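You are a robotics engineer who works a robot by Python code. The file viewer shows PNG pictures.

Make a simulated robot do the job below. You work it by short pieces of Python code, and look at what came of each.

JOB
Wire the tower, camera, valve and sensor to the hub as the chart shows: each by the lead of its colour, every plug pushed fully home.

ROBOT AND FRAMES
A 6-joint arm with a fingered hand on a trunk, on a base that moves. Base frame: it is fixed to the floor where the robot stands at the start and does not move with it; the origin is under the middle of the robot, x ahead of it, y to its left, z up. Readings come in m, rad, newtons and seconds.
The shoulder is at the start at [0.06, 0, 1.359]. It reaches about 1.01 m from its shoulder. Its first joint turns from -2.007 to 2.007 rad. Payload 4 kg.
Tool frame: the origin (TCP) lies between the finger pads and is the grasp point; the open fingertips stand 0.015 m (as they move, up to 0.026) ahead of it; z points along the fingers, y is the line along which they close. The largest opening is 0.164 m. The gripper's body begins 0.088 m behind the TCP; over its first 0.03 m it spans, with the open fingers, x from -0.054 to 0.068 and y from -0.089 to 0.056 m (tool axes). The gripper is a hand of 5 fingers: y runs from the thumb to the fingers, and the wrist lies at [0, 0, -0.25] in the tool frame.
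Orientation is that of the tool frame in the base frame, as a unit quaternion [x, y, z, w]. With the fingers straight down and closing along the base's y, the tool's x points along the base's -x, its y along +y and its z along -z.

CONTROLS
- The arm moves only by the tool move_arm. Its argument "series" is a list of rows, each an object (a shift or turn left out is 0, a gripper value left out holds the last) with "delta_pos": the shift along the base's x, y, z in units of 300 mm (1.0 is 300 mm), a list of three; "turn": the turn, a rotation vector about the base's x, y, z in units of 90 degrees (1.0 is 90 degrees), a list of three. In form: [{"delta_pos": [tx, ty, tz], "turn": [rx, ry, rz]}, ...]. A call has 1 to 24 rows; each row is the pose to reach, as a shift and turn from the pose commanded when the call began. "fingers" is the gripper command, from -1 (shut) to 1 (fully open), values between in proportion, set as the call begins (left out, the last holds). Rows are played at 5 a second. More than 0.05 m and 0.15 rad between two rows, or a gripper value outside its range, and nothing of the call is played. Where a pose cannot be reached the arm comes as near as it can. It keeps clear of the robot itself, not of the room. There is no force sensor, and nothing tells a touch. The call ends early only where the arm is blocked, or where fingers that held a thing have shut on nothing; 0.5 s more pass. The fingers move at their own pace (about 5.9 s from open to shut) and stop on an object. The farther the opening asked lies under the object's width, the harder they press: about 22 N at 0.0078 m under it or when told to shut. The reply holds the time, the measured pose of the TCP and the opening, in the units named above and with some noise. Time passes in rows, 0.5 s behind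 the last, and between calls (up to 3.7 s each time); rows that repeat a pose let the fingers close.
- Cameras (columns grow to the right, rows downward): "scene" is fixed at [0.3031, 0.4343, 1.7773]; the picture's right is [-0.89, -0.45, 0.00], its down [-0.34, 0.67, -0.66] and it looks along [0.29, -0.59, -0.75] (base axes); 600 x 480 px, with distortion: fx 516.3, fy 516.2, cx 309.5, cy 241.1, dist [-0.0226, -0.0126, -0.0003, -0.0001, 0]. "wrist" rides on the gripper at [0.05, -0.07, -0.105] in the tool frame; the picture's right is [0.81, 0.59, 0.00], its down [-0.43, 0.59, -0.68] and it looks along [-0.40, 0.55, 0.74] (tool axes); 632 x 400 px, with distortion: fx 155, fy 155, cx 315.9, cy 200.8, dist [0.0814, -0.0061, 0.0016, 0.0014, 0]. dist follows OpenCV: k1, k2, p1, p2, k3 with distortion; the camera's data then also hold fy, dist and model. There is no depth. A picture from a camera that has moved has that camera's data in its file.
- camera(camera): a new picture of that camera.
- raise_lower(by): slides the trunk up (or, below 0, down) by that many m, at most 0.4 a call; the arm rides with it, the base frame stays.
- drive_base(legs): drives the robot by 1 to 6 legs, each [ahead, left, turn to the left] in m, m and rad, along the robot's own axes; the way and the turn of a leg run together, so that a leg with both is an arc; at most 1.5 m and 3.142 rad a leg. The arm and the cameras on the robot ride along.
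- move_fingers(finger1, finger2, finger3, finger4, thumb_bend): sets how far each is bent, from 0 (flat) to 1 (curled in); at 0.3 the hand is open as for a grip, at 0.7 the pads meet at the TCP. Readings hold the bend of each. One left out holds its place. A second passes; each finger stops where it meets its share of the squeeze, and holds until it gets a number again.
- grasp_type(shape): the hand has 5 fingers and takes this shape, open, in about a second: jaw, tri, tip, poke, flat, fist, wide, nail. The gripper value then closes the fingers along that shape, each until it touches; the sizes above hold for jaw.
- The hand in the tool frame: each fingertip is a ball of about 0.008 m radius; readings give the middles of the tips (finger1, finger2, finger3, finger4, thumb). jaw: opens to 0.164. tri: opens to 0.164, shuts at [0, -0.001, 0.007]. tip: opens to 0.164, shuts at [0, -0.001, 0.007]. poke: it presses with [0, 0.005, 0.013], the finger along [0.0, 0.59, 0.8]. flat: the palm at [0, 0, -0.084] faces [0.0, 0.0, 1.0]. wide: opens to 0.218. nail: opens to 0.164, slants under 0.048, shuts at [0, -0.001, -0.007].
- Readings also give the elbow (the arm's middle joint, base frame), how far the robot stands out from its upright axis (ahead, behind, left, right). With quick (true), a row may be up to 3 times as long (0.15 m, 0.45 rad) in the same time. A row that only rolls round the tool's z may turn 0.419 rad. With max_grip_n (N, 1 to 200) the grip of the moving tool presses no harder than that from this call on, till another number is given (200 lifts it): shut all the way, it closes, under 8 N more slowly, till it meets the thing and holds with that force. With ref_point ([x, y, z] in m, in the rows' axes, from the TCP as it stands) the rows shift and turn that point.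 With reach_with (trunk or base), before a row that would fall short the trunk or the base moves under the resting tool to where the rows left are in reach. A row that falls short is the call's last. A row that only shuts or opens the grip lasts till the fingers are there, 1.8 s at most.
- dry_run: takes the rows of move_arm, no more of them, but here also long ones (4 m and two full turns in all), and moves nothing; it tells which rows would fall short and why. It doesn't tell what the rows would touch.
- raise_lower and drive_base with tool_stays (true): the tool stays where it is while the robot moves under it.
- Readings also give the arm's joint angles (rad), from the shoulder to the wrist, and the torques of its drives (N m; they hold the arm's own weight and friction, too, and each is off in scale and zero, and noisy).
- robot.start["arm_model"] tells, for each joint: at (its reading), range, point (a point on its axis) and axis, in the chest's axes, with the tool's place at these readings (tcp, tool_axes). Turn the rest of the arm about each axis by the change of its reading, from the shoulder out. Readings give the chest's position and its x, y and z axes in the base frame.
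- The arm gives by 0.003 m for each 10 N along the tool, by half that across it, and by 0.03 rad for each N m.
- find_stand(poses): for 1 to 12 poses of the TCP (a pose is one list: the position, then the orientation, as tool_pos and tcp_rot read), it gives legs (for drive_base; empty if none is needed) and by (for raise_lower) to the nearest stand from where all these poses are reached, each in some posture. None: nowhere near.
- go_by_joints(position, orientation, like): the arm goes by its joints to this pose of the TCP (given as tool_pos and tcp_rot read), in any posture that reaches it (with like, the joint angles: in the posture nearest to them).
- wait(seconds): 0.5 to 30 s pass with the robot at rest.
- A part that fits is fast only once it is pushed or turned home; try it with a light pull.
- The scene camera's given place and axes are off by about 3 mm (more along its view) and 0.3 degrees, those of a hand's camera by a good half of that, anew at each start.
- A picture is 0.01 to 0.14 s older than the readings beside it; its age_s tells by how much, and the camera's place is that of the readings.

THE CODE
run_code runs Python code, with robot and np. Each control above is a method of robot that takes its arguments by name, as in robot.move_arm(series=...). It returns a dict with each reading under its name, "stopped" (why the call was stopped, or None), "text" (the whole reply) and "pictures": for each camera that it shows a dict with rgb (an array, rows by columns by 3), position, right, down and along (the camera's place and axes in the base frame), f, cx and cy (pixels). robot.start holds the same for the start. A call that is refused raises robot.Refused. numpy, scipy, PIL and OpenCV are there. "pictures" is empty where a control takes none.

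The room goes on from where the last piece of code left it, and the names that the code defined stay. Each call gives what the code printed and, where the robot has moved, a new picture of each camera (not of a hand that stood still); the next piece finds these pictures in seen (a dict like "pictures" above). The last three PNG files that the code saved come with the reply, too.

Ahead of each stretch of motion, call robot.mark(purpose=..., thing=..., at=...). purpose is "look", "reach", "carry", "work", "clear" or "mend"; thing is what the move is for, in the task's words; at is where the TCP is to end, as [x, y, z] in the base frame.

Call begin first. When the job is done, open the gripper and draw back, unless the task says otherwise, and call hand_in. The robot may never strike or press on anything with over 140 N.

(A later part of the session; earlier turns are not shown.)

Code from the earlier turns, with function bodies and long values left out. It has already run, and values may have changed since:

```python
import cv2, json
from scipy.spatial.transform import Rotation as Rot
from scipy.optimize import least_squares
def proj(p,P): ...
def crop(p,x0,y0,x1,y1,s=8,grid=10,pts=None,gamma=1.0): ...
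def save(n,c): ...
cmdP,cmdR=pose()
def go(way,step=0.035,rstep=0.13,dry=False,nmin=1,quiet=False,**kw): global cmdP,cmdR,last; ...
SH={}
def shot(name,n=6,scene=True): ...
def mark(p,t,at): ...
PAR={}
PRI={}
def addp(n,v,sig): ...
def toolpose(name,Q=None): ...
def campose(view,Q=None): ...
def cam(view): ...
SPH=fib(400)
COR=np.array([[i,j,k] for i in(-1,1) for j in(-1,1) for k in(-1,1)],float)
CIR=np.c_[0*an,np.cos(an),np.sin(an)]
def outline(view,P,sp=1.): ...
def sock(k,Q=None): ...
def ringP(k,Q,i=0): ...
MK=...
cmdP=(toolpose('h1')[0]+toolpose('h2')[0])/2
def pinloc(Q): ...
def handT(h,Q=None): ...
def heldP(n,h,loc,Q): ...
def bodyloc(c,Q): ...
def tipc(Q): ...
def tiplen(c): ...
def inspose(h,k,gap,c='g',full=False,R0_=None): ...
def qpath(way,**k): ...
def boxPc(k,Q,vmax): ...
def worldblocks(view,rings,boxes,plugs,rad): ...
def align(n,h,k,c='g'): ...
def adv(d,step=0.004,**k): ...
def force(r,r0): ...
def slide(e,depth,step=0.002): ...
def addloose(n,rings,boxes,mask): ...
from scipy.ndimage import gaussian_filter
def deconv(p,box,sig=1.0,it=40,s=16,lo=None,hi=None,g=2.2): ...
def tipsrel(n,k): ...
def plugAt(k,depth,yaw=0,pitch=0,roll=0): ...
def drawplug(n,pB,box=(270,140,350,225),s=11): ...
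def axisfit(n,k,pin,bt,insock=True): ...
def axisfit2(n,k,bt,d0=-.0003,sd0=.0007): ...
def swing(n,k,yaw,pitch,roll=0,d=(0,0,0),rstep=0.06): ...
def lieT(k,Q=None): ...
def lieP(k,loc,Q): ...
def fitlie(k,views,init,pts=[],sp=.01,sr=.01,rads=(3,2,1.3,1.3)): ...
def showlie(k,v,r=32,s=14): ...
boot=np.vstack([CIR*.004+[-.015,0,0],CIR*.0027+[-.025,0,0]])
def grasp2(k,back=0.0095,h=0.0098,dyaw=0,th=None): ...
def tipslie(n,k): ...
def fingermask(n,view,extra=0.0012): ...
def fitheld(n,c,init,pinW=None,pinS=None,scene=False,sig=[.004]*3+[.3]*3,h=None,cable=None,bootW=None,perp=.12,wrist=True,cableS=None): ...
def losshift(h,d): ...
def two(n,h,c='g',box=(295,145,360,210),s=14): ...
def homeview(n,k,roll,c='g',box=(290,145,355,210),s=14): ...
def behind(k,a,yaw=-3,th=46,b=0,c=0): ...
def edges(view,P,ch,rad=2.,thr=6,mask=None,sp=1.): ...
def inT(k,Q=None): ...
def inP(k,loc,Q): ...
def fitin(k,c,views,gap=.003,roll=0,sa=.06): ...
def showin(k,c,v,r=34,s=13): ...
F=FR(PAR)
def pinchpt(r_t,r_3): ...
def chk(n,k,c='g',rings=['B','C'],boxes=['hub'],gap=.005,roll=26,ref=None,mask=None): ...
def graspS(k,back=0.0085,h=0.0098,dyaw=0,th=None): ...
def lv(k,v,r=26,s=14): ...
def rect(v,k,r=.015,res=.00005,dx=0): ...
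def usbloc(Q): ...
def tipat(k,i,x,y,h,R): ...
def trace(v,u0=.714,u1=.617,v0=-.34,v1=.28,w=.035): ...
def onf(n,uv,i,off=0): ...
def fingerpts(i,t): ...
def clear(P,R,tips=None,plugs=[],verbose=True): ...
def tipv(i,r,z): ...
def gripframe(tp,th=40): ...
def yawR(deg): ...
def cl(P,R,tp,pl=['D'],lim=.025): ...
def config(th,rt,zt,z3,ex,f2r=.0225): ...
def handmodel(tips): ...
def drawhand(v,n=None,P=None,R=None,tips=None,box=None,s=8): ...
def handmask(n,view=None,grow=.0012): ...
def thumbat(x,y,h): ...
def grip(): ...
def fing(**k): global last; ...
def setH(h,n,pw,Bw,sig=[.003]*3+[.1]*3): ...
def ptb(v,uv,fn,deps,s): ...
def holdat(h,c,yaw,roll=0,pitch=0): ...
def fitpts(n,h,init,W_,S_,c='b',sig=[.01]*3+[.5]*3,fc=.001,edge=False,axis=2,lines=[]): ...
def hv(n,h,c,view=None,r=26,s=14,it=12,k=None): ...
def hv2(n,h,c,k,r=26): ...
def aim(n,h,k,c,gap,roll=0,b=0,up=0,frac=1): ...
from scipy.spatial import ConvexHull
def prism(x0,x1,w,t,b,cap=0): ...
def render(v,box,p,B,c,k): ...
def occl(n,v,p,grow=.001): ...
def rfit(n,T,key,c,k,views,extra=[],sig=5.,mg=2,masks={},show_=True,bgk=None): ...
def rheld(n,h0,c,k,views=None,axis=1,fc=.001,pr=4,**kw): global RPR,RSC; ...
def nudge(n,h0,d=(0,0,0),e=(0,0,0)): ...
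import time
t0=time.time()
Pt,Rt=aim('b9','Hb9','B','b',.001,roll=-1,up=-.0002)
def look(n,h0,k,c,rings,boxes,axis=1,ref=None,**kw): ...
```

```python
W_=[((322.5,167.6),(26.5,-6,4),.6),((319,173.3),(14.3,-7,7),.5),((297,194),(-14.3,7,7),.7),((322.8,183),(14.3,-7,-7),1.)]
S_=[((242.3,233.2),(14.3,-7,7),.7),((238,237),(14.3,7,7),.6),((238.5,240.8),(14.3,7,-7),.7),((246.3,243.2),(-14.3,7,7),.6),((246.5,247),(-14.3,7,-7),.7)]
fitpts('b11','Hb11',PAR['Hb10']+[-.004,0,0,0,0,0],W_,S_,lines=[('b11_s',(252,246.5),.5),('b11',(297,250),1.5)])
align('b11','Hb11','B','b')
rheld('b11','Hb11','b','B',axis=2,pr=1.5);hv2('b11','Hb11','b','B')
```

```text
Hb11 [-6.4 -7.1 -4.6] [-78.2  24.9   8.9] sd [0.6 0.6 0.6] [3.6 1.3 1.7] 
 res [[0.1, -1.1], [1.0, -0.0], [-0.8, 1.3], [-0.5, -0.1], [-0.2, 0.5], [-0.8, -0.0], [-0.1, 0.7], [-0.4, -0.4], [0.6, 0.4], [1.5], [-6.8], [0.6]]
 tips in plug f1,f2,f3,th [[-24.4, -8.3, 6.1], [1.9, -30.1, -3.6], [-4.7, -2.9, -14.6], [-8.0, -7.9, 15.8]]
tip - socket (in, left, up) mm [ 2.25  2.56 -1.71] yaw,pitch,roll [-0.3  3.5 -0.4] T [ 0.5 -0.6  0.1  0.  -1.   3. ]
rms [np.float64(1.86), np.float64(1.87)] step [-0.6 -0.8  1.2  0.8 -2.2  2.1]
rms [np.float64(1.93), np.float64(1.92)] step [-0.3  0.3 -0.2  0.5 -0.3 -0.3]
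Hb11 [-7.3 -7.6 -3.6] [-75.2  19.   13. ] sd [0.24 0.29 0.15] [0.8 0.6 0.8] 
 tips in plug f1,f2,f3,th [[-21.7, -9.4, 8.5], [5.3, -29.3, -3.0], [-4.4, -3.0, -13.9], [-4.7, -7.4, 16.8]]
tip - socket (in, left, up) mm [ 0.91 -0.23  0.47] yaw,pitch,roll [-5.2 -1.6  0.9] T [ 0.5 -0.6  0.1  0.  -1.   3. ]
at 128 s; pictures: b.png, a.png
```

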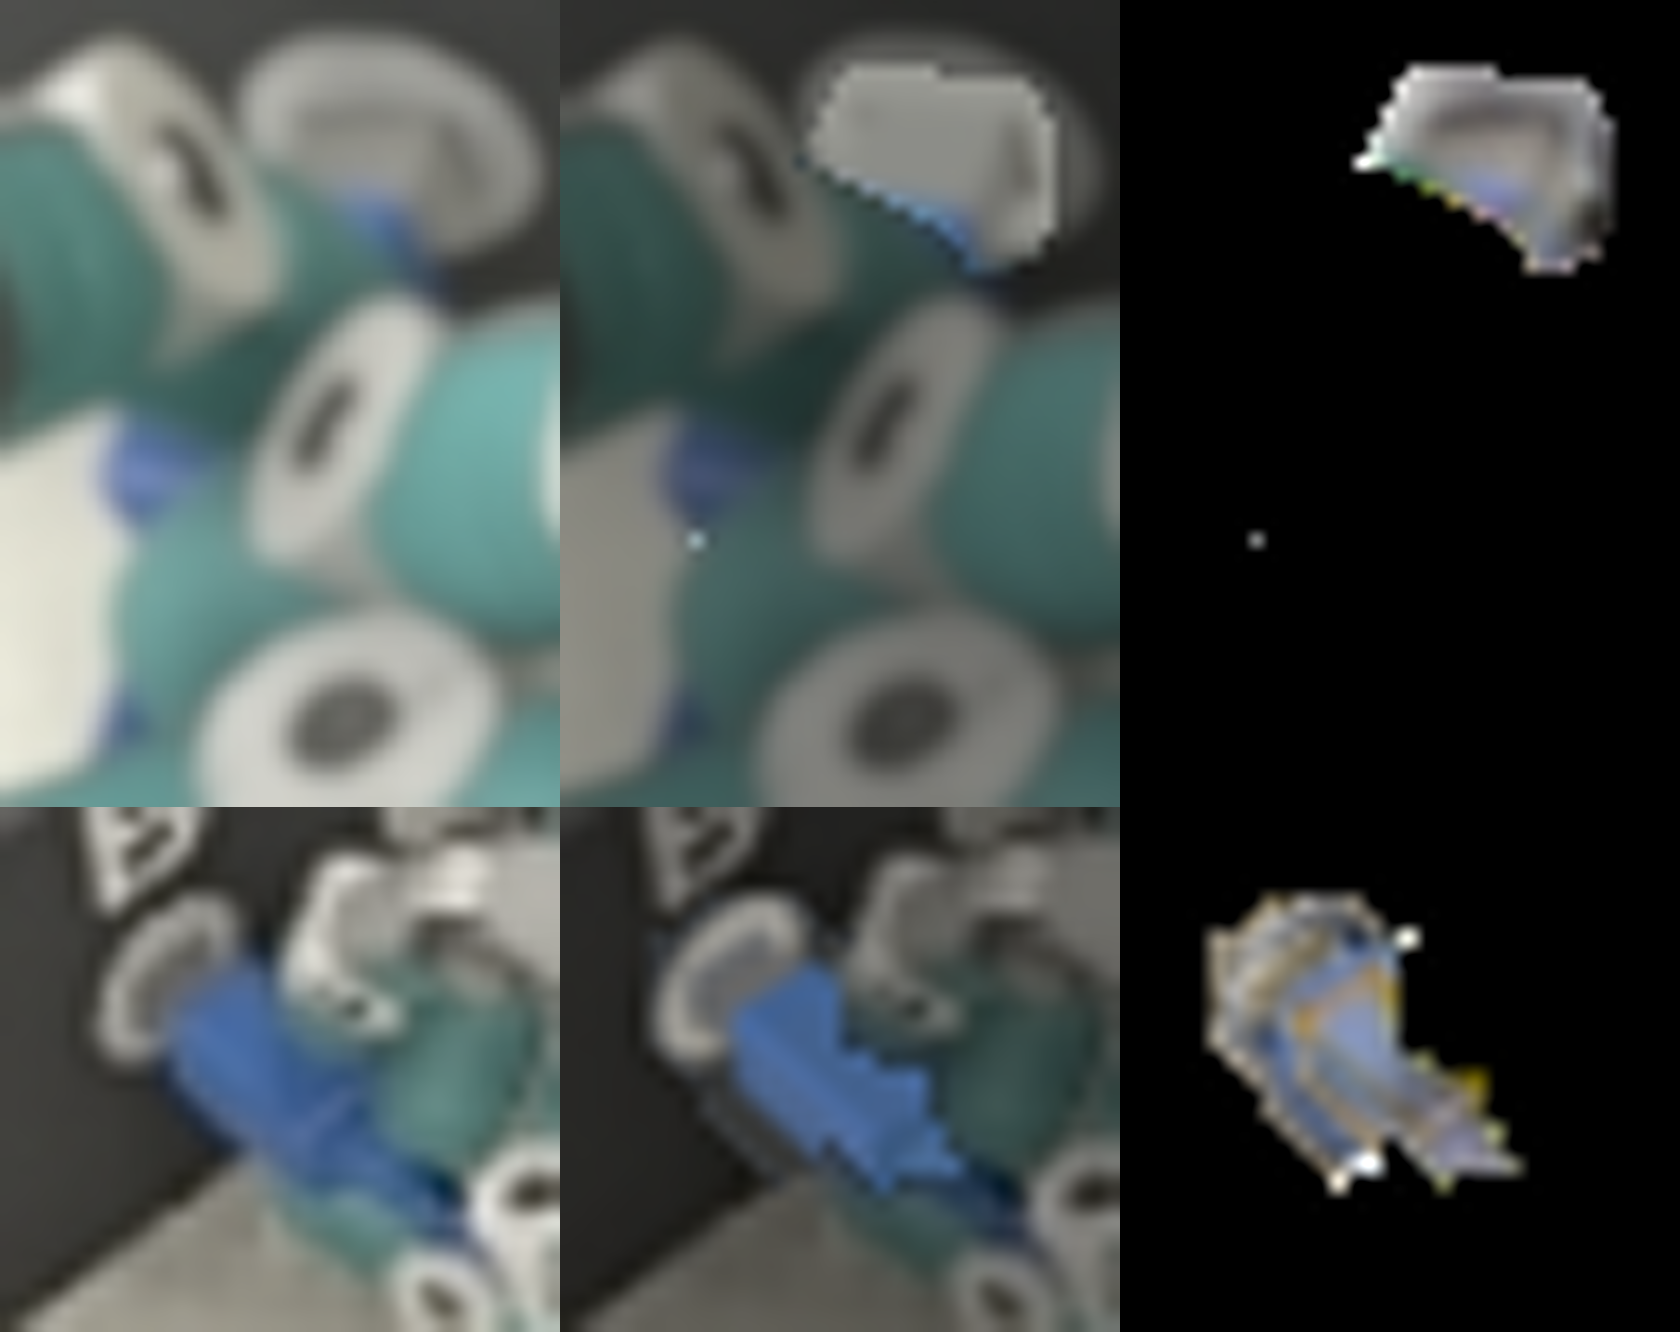

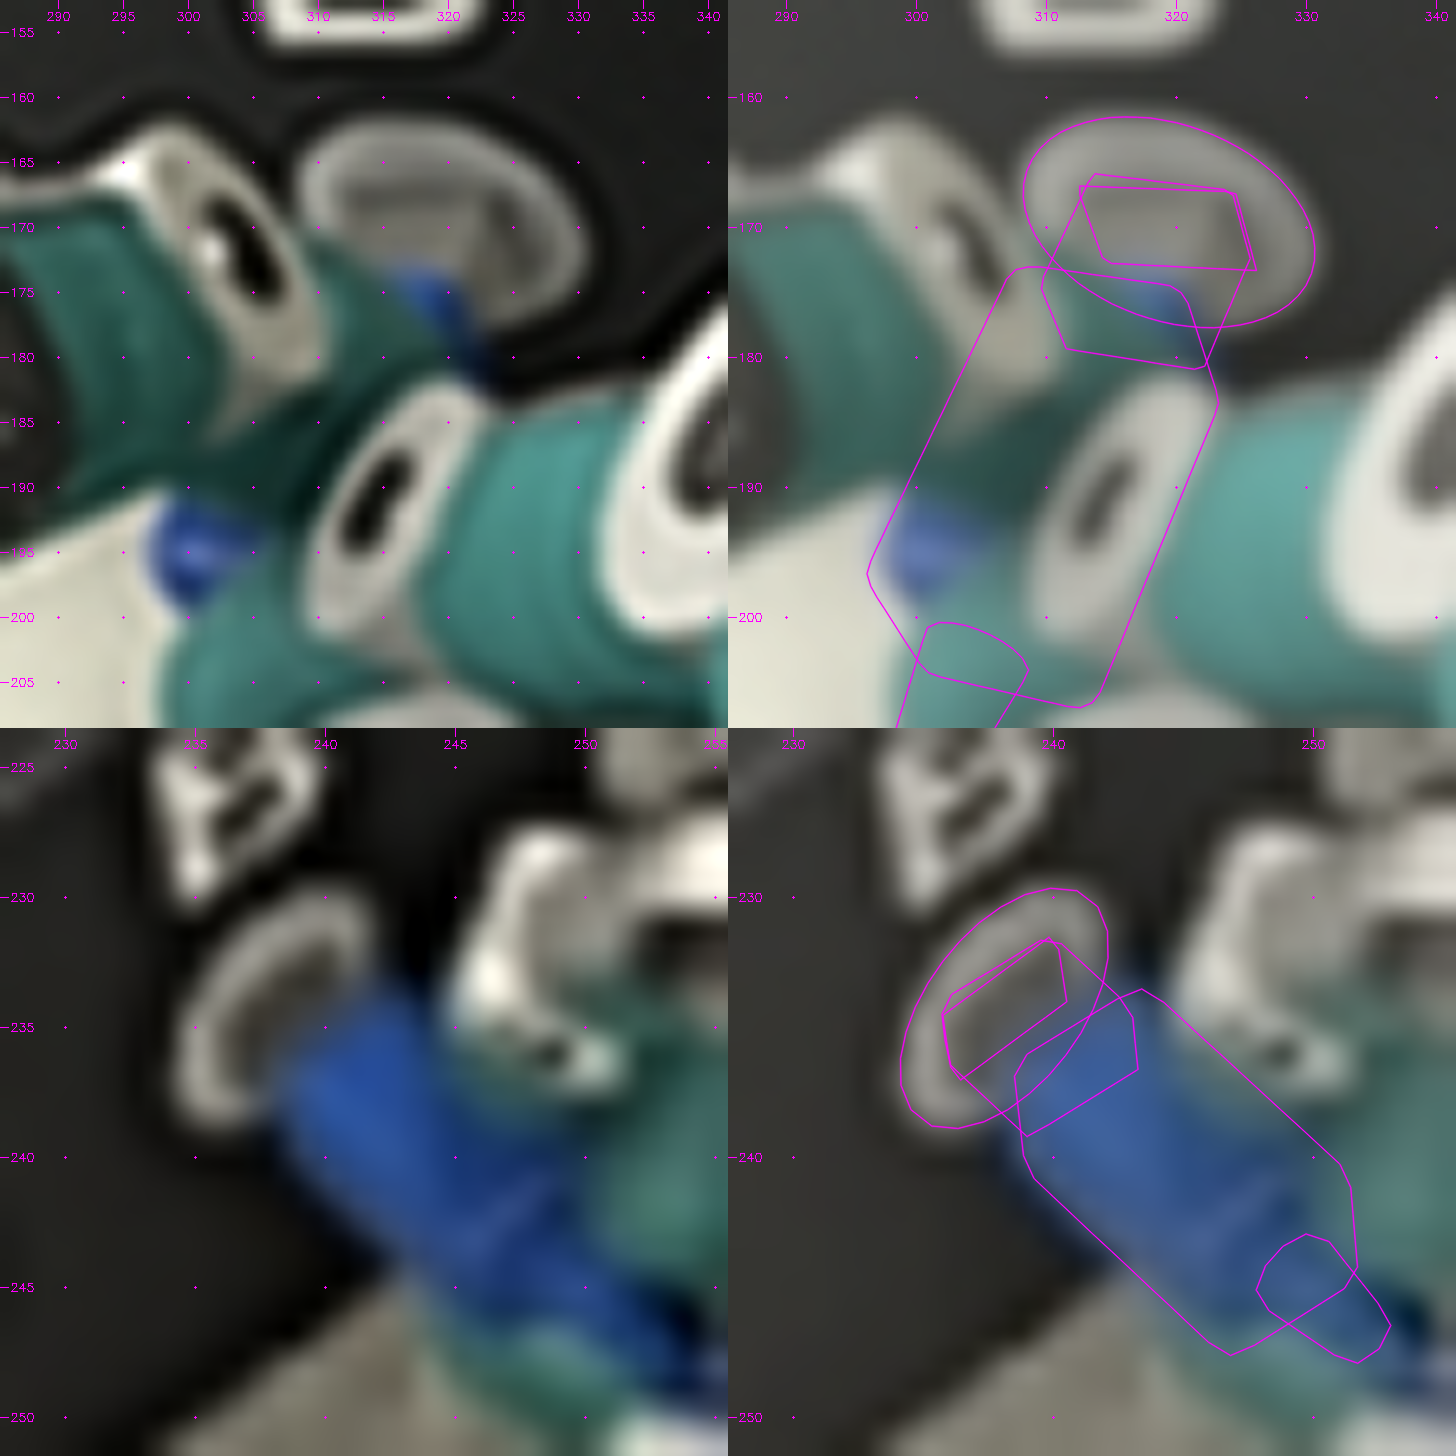

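```python
save('/tmp/a.png',np.hstack([deconv(SH[v],(292,155,334,205),s=22,it=25,hi=200) for v in('b10','b11')]))
save('/tmp/b.png',np.hstack([crop(dict(rgb=np.clip(255*(SH[v]['rgbf']@[.3,.59,.11]/140)**1.0,0,255).astype(np.uint8)[...,None].repeat(3,2)),230,226,262,254,28,5) for v in('b10_s','b11_s')]))
print([(((toolpose(n)[0]-sock('B'))@F*1e3).round(1)) for n in('b9','b10','b11')]);tipsrel('b10','B');tipsrel('b11','B');
```

```text
[array([-44.7,  -7.8,  14. ]), array([-38.7, -10. ,  10.8]), array([-33.5,  -8.6,  10.8])]
b10 tips rel. socket f1,f2,f3,th [[-54.9, -7.7, 7.6], [-27.9, -28.7, -3.5], [-35.1, -1.4, -15.5], [-38.5, -8.6, 14.1]] mid [-36.8  -5.   -0.7]
b11 tips rel. socket f1,f2,f3,th [[-48.2, -5.4, 7.5], [-22.7, -27.4, -3.6], [-29.8, -0.3, -14.3], [-31.3, -5.0, 16.2]] mid [-30.5  -2.6   0.9]
at 128 s; pictures: a.png, b.png
```

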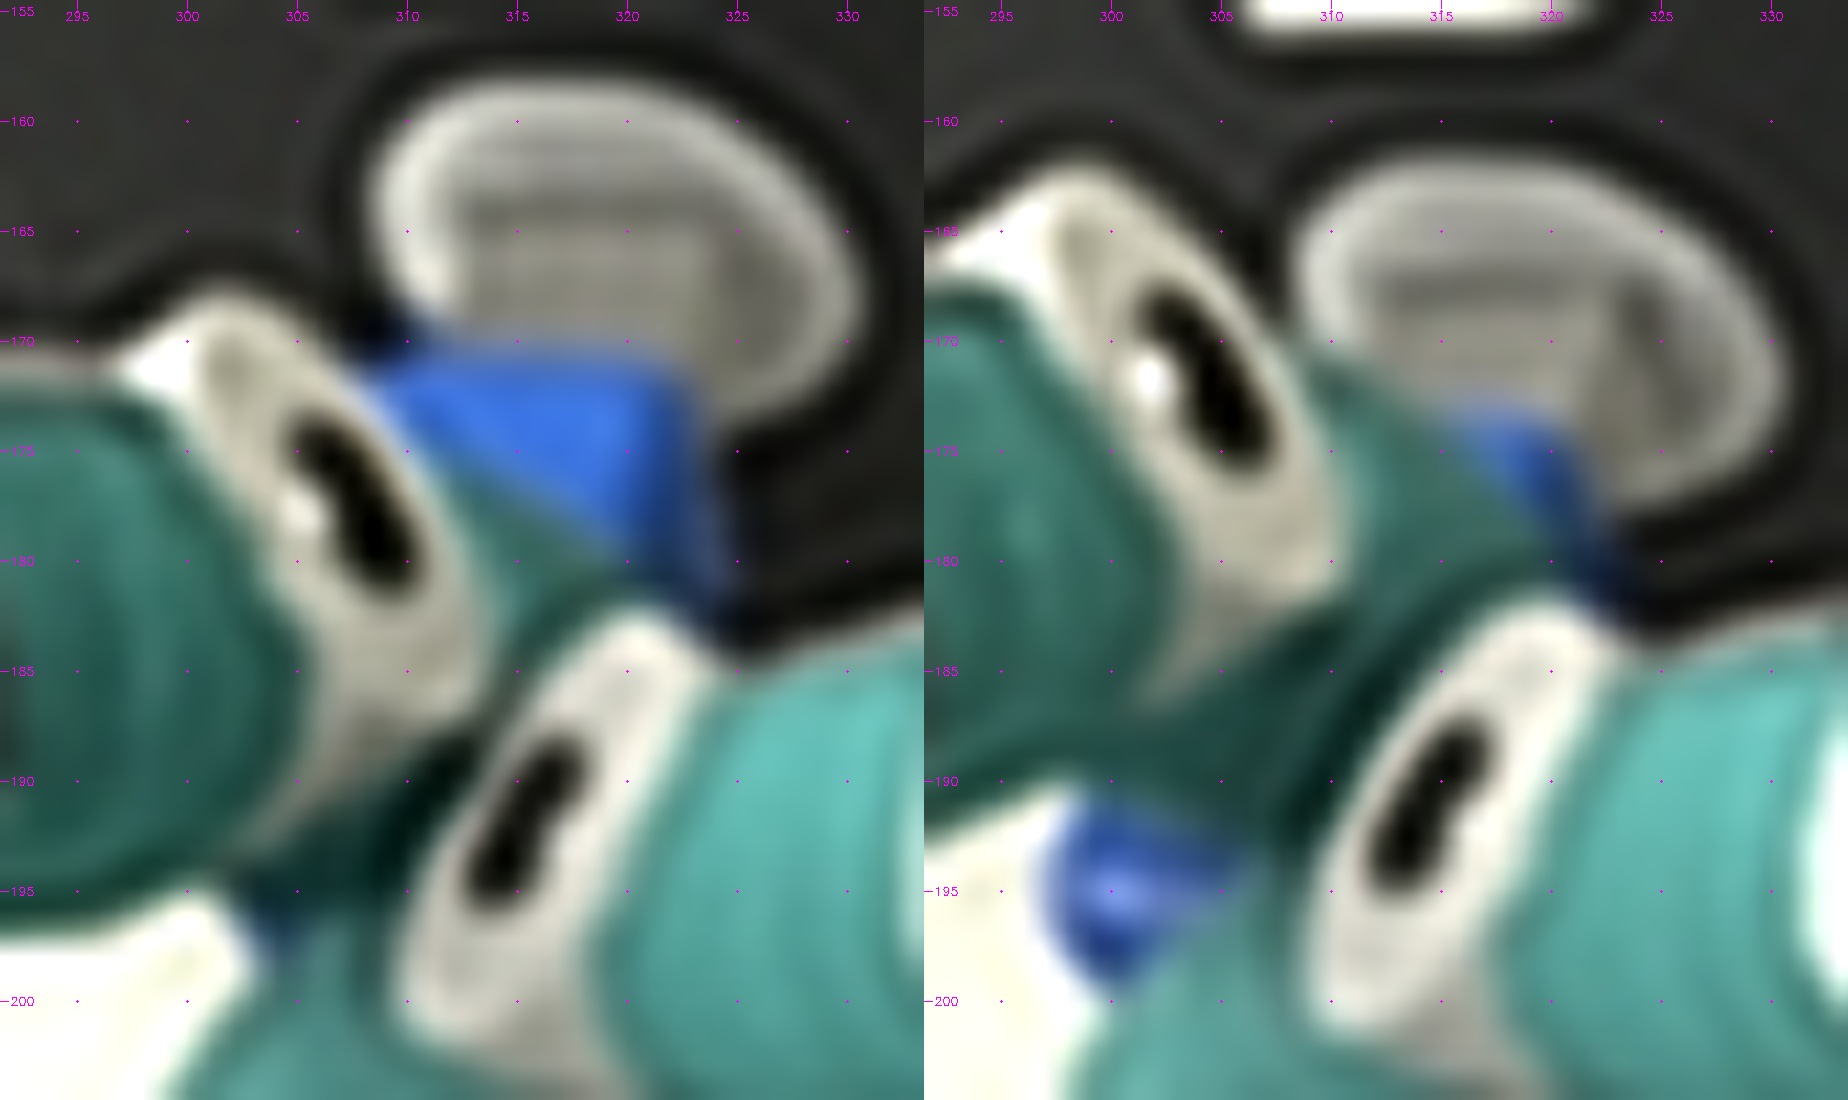

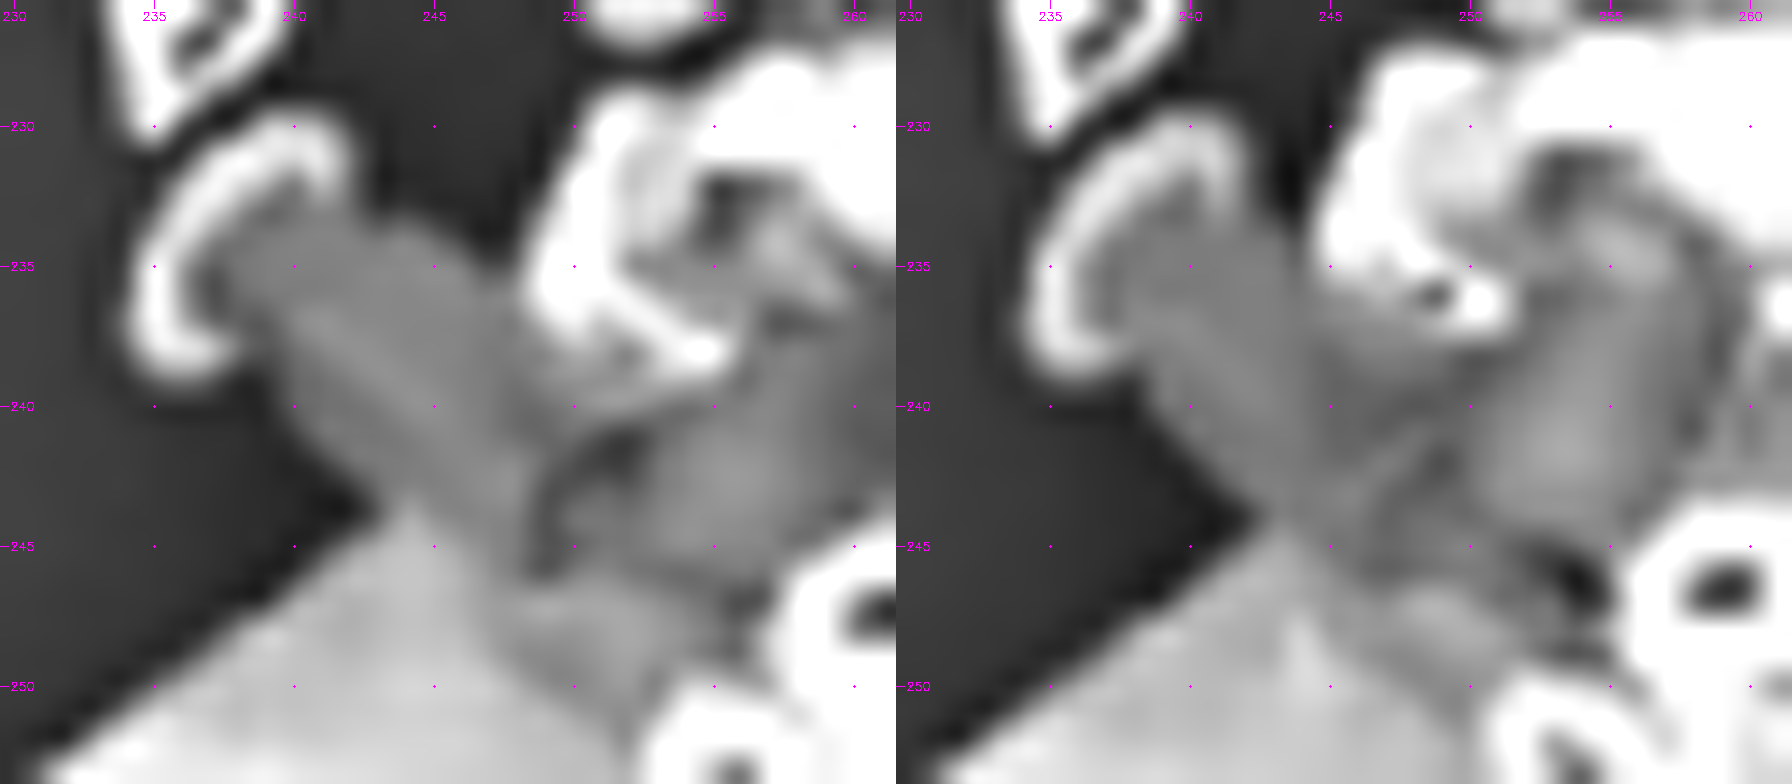

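```python
go([(cmdP+F@[-.0022,-.0003,.0002],cmdR),(cmdP+F@[-.0022,-.0016,.0007],cmdR)],step=.002,quiet=True)
grip();shot('b12');addloose('b12',['A','C'],['hub'],handmask('b12')|MK['g39']);print(force(last,SH['b10']['r']));tipsrel('b12','B');print((toolpose('b12')[0]-sock('B'))@F*1e3)
def lum(v,box,s=28,top=140): return crop(dict(rgb=np.clip(255*(SH[v]['rgbf']@[.3,.59,.11]/top),0,255).astype(np.uint8)[...,None].repeat(3,2)),*box,s,5)
def cmp(a,b,wb=(292,155,334,205),sb=(230,226,262,254)):
    save('/tmp/a.png',np.hstack([deconv(SH[v],wb,s=20,it=25,hi=200) for v in(a,b)]));save('/tmp/b.png',np.hstack([lum(v+'_s',sb,24) for v in(a,b)]))
cmp('b10','b12')
```

```text
rows 2 err mm uvz [ 1.1 -0.4 -0.2] mrad [-1.2  4.6 -0.2]
bend [0.82, 0.62, 0.59, 1.0, 0.77] f3 [-16.1  21.4  12.7] r26.8 th [0.7 0.1 2.1] d29.1
[-1.6 -0.5 -0.2]
b12 tips rel. socket f1,f2,f3,th [[-52.9, -7.8, 5.4], [-24.7, -29.4, -3.0], [-32.0, -2.0, -16.8], [-33.3, -10.5, 11.0]] mid [-32.7  -6.3  -2.9]
[-35.52758159 -10.59013439  11.34947869]
at 129 s; pictures: scene, wrist, a.png, b.png
```

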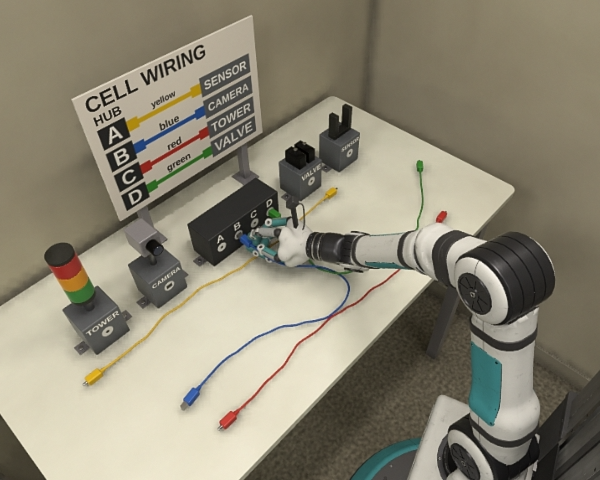

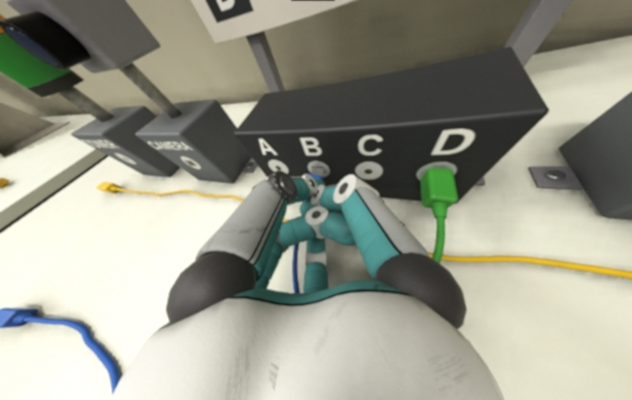

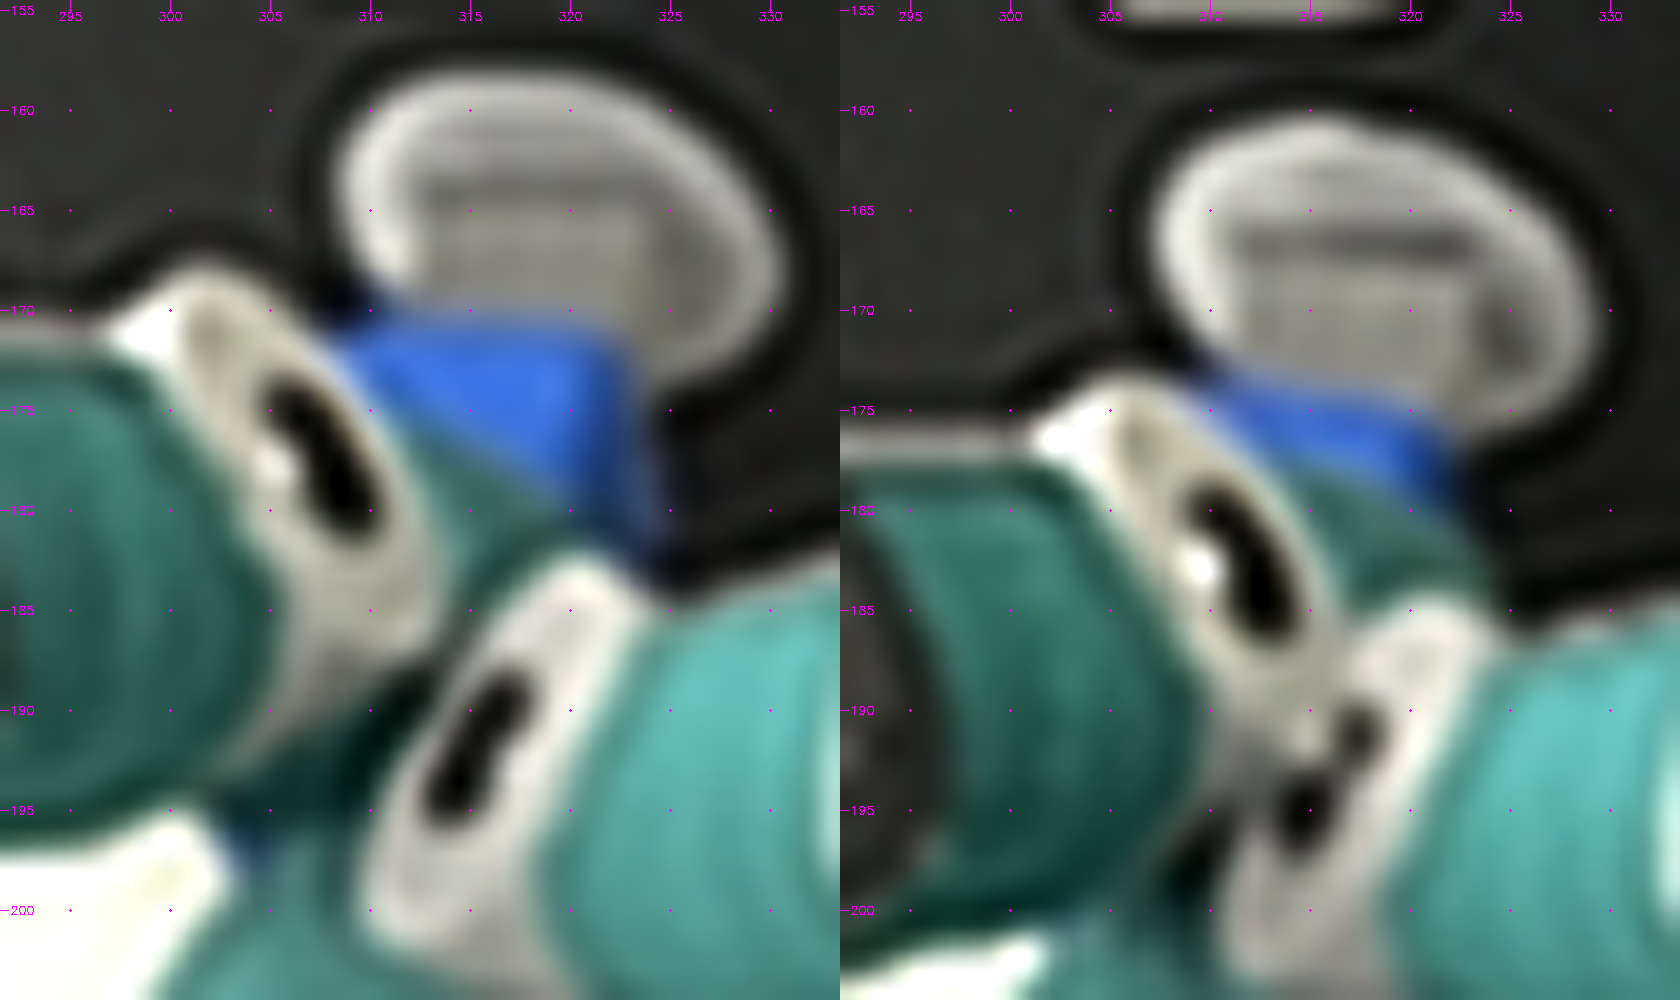

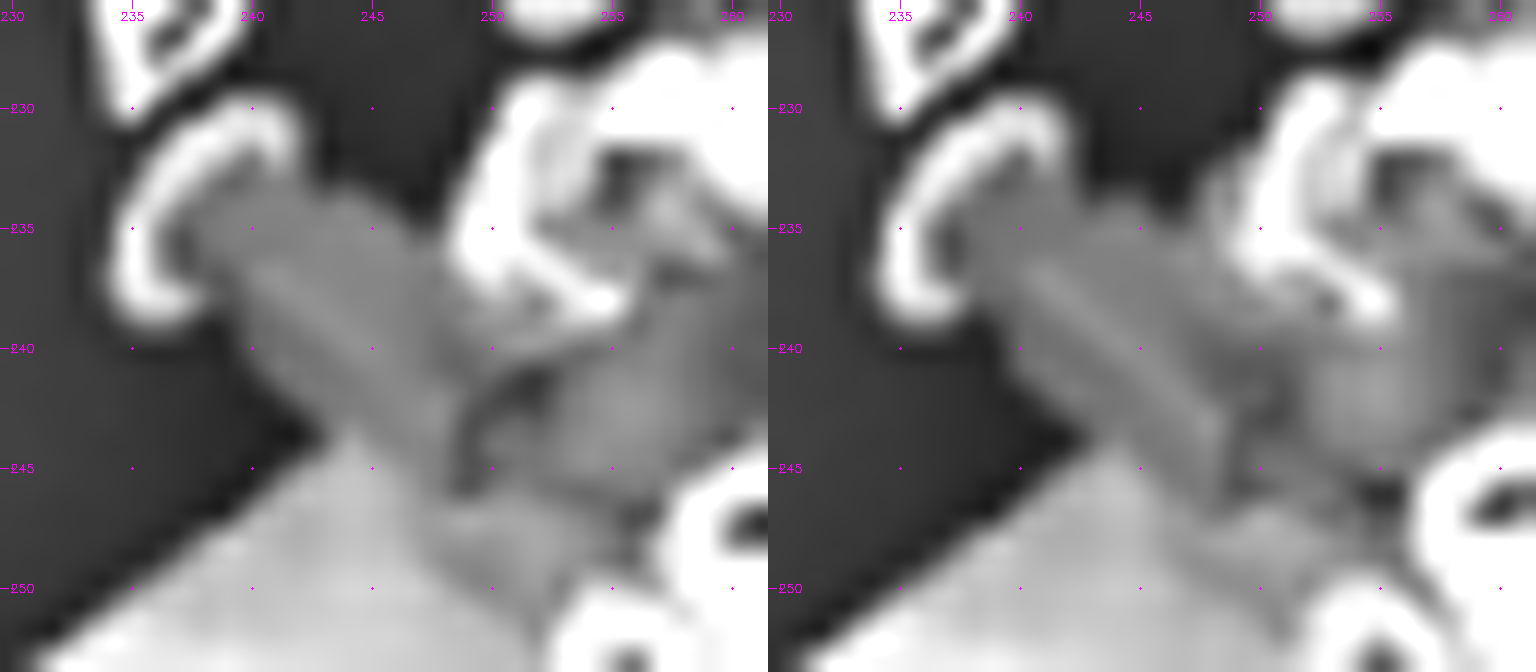

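```python
fing(thumb_bend=.785)
def occl(n,v,p,grow=.0006):
    m=np.zeros(SH[v]['rgb'].shape[:2],np.uint8);P,R=toolpose(n);cp=campose(v)[0];d0=np.linalg.norm(p-cp);m2=m.copy()
    for kk,mm in handmodel(SH[n]['r']['fingertips']).items():
        if not v.endswith('_s'):
            if kk in('palm','cam'): continue
            mm=mm[2:15].copy();mm[[2,7],3]+=.0025
        for q in mm:
            X=P+R@q[:3];o=outline(v,X+(q[3]+grow)*SPH)
            if o is not None: cv2.fillPoly(m if np.linalg.norm(X-cp)<d0+.002 else m2,[o.round().astype(np.int32)],1)
    return m,m2
look('b13',nudge('b10','Hb10',(-4,.5,-1.8),(-2,-3,5)),'B','b',['A','C'],['hub'],2,'b10',pr=2)
save('/tmp/c.png',np.hstack([deconv(SH[v],(292,155,334,205),s=20,it=25,hi=200) for v in('b12','b13')]))
```

```text
t 130.4 None bend [0.83, 0.62, 0.58, 1.0, 0.78] f3 [-16.5  22.9  13.1] r28.2 th [ 0.1  2.2 -0.5] d29.8
bend [0.83, 0.62, 0.58, 1.0, 0.78] f3 [-16.5  22.9  13.1] r28.2 th [ 0.1  2.2 -0.5] d29.8
force [-0.9 -0.1 -0.3]
rms [np.float64(1.85), np.float64(1.81)] step [-1.7  1.2  0.2  3.8  0.7  0.4]
rms [np.float64(2.31), np.float64(1.81)] step [ 1.8 -2.  -0.2 -0.5 -0.5  0.6]
Hb13 [ -7.1 -10.3  -3.2] [-64.1  21.4  16.6] sd [0.2  0.23 0.13] [1.  0.5 0.7] 
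 tips in plug f1,f2,f3,th [[-24.8, -5.6, 10.4], [4.2, -28.4, 4.2], [-5.0, -4.5, -15.2], [-6.8, -9.0, 14.2]]
tip - socket (in, left, up) mm [-1.79 -1.65 -0.11] yaw,pitch,roll [-1.9 -4.4 10.6] T [ 0.2  0.1 -0.7  0.4 -0.8  2.1]
at 130 s; pictures: scene, wrist, b.png, a.png, c.png
```

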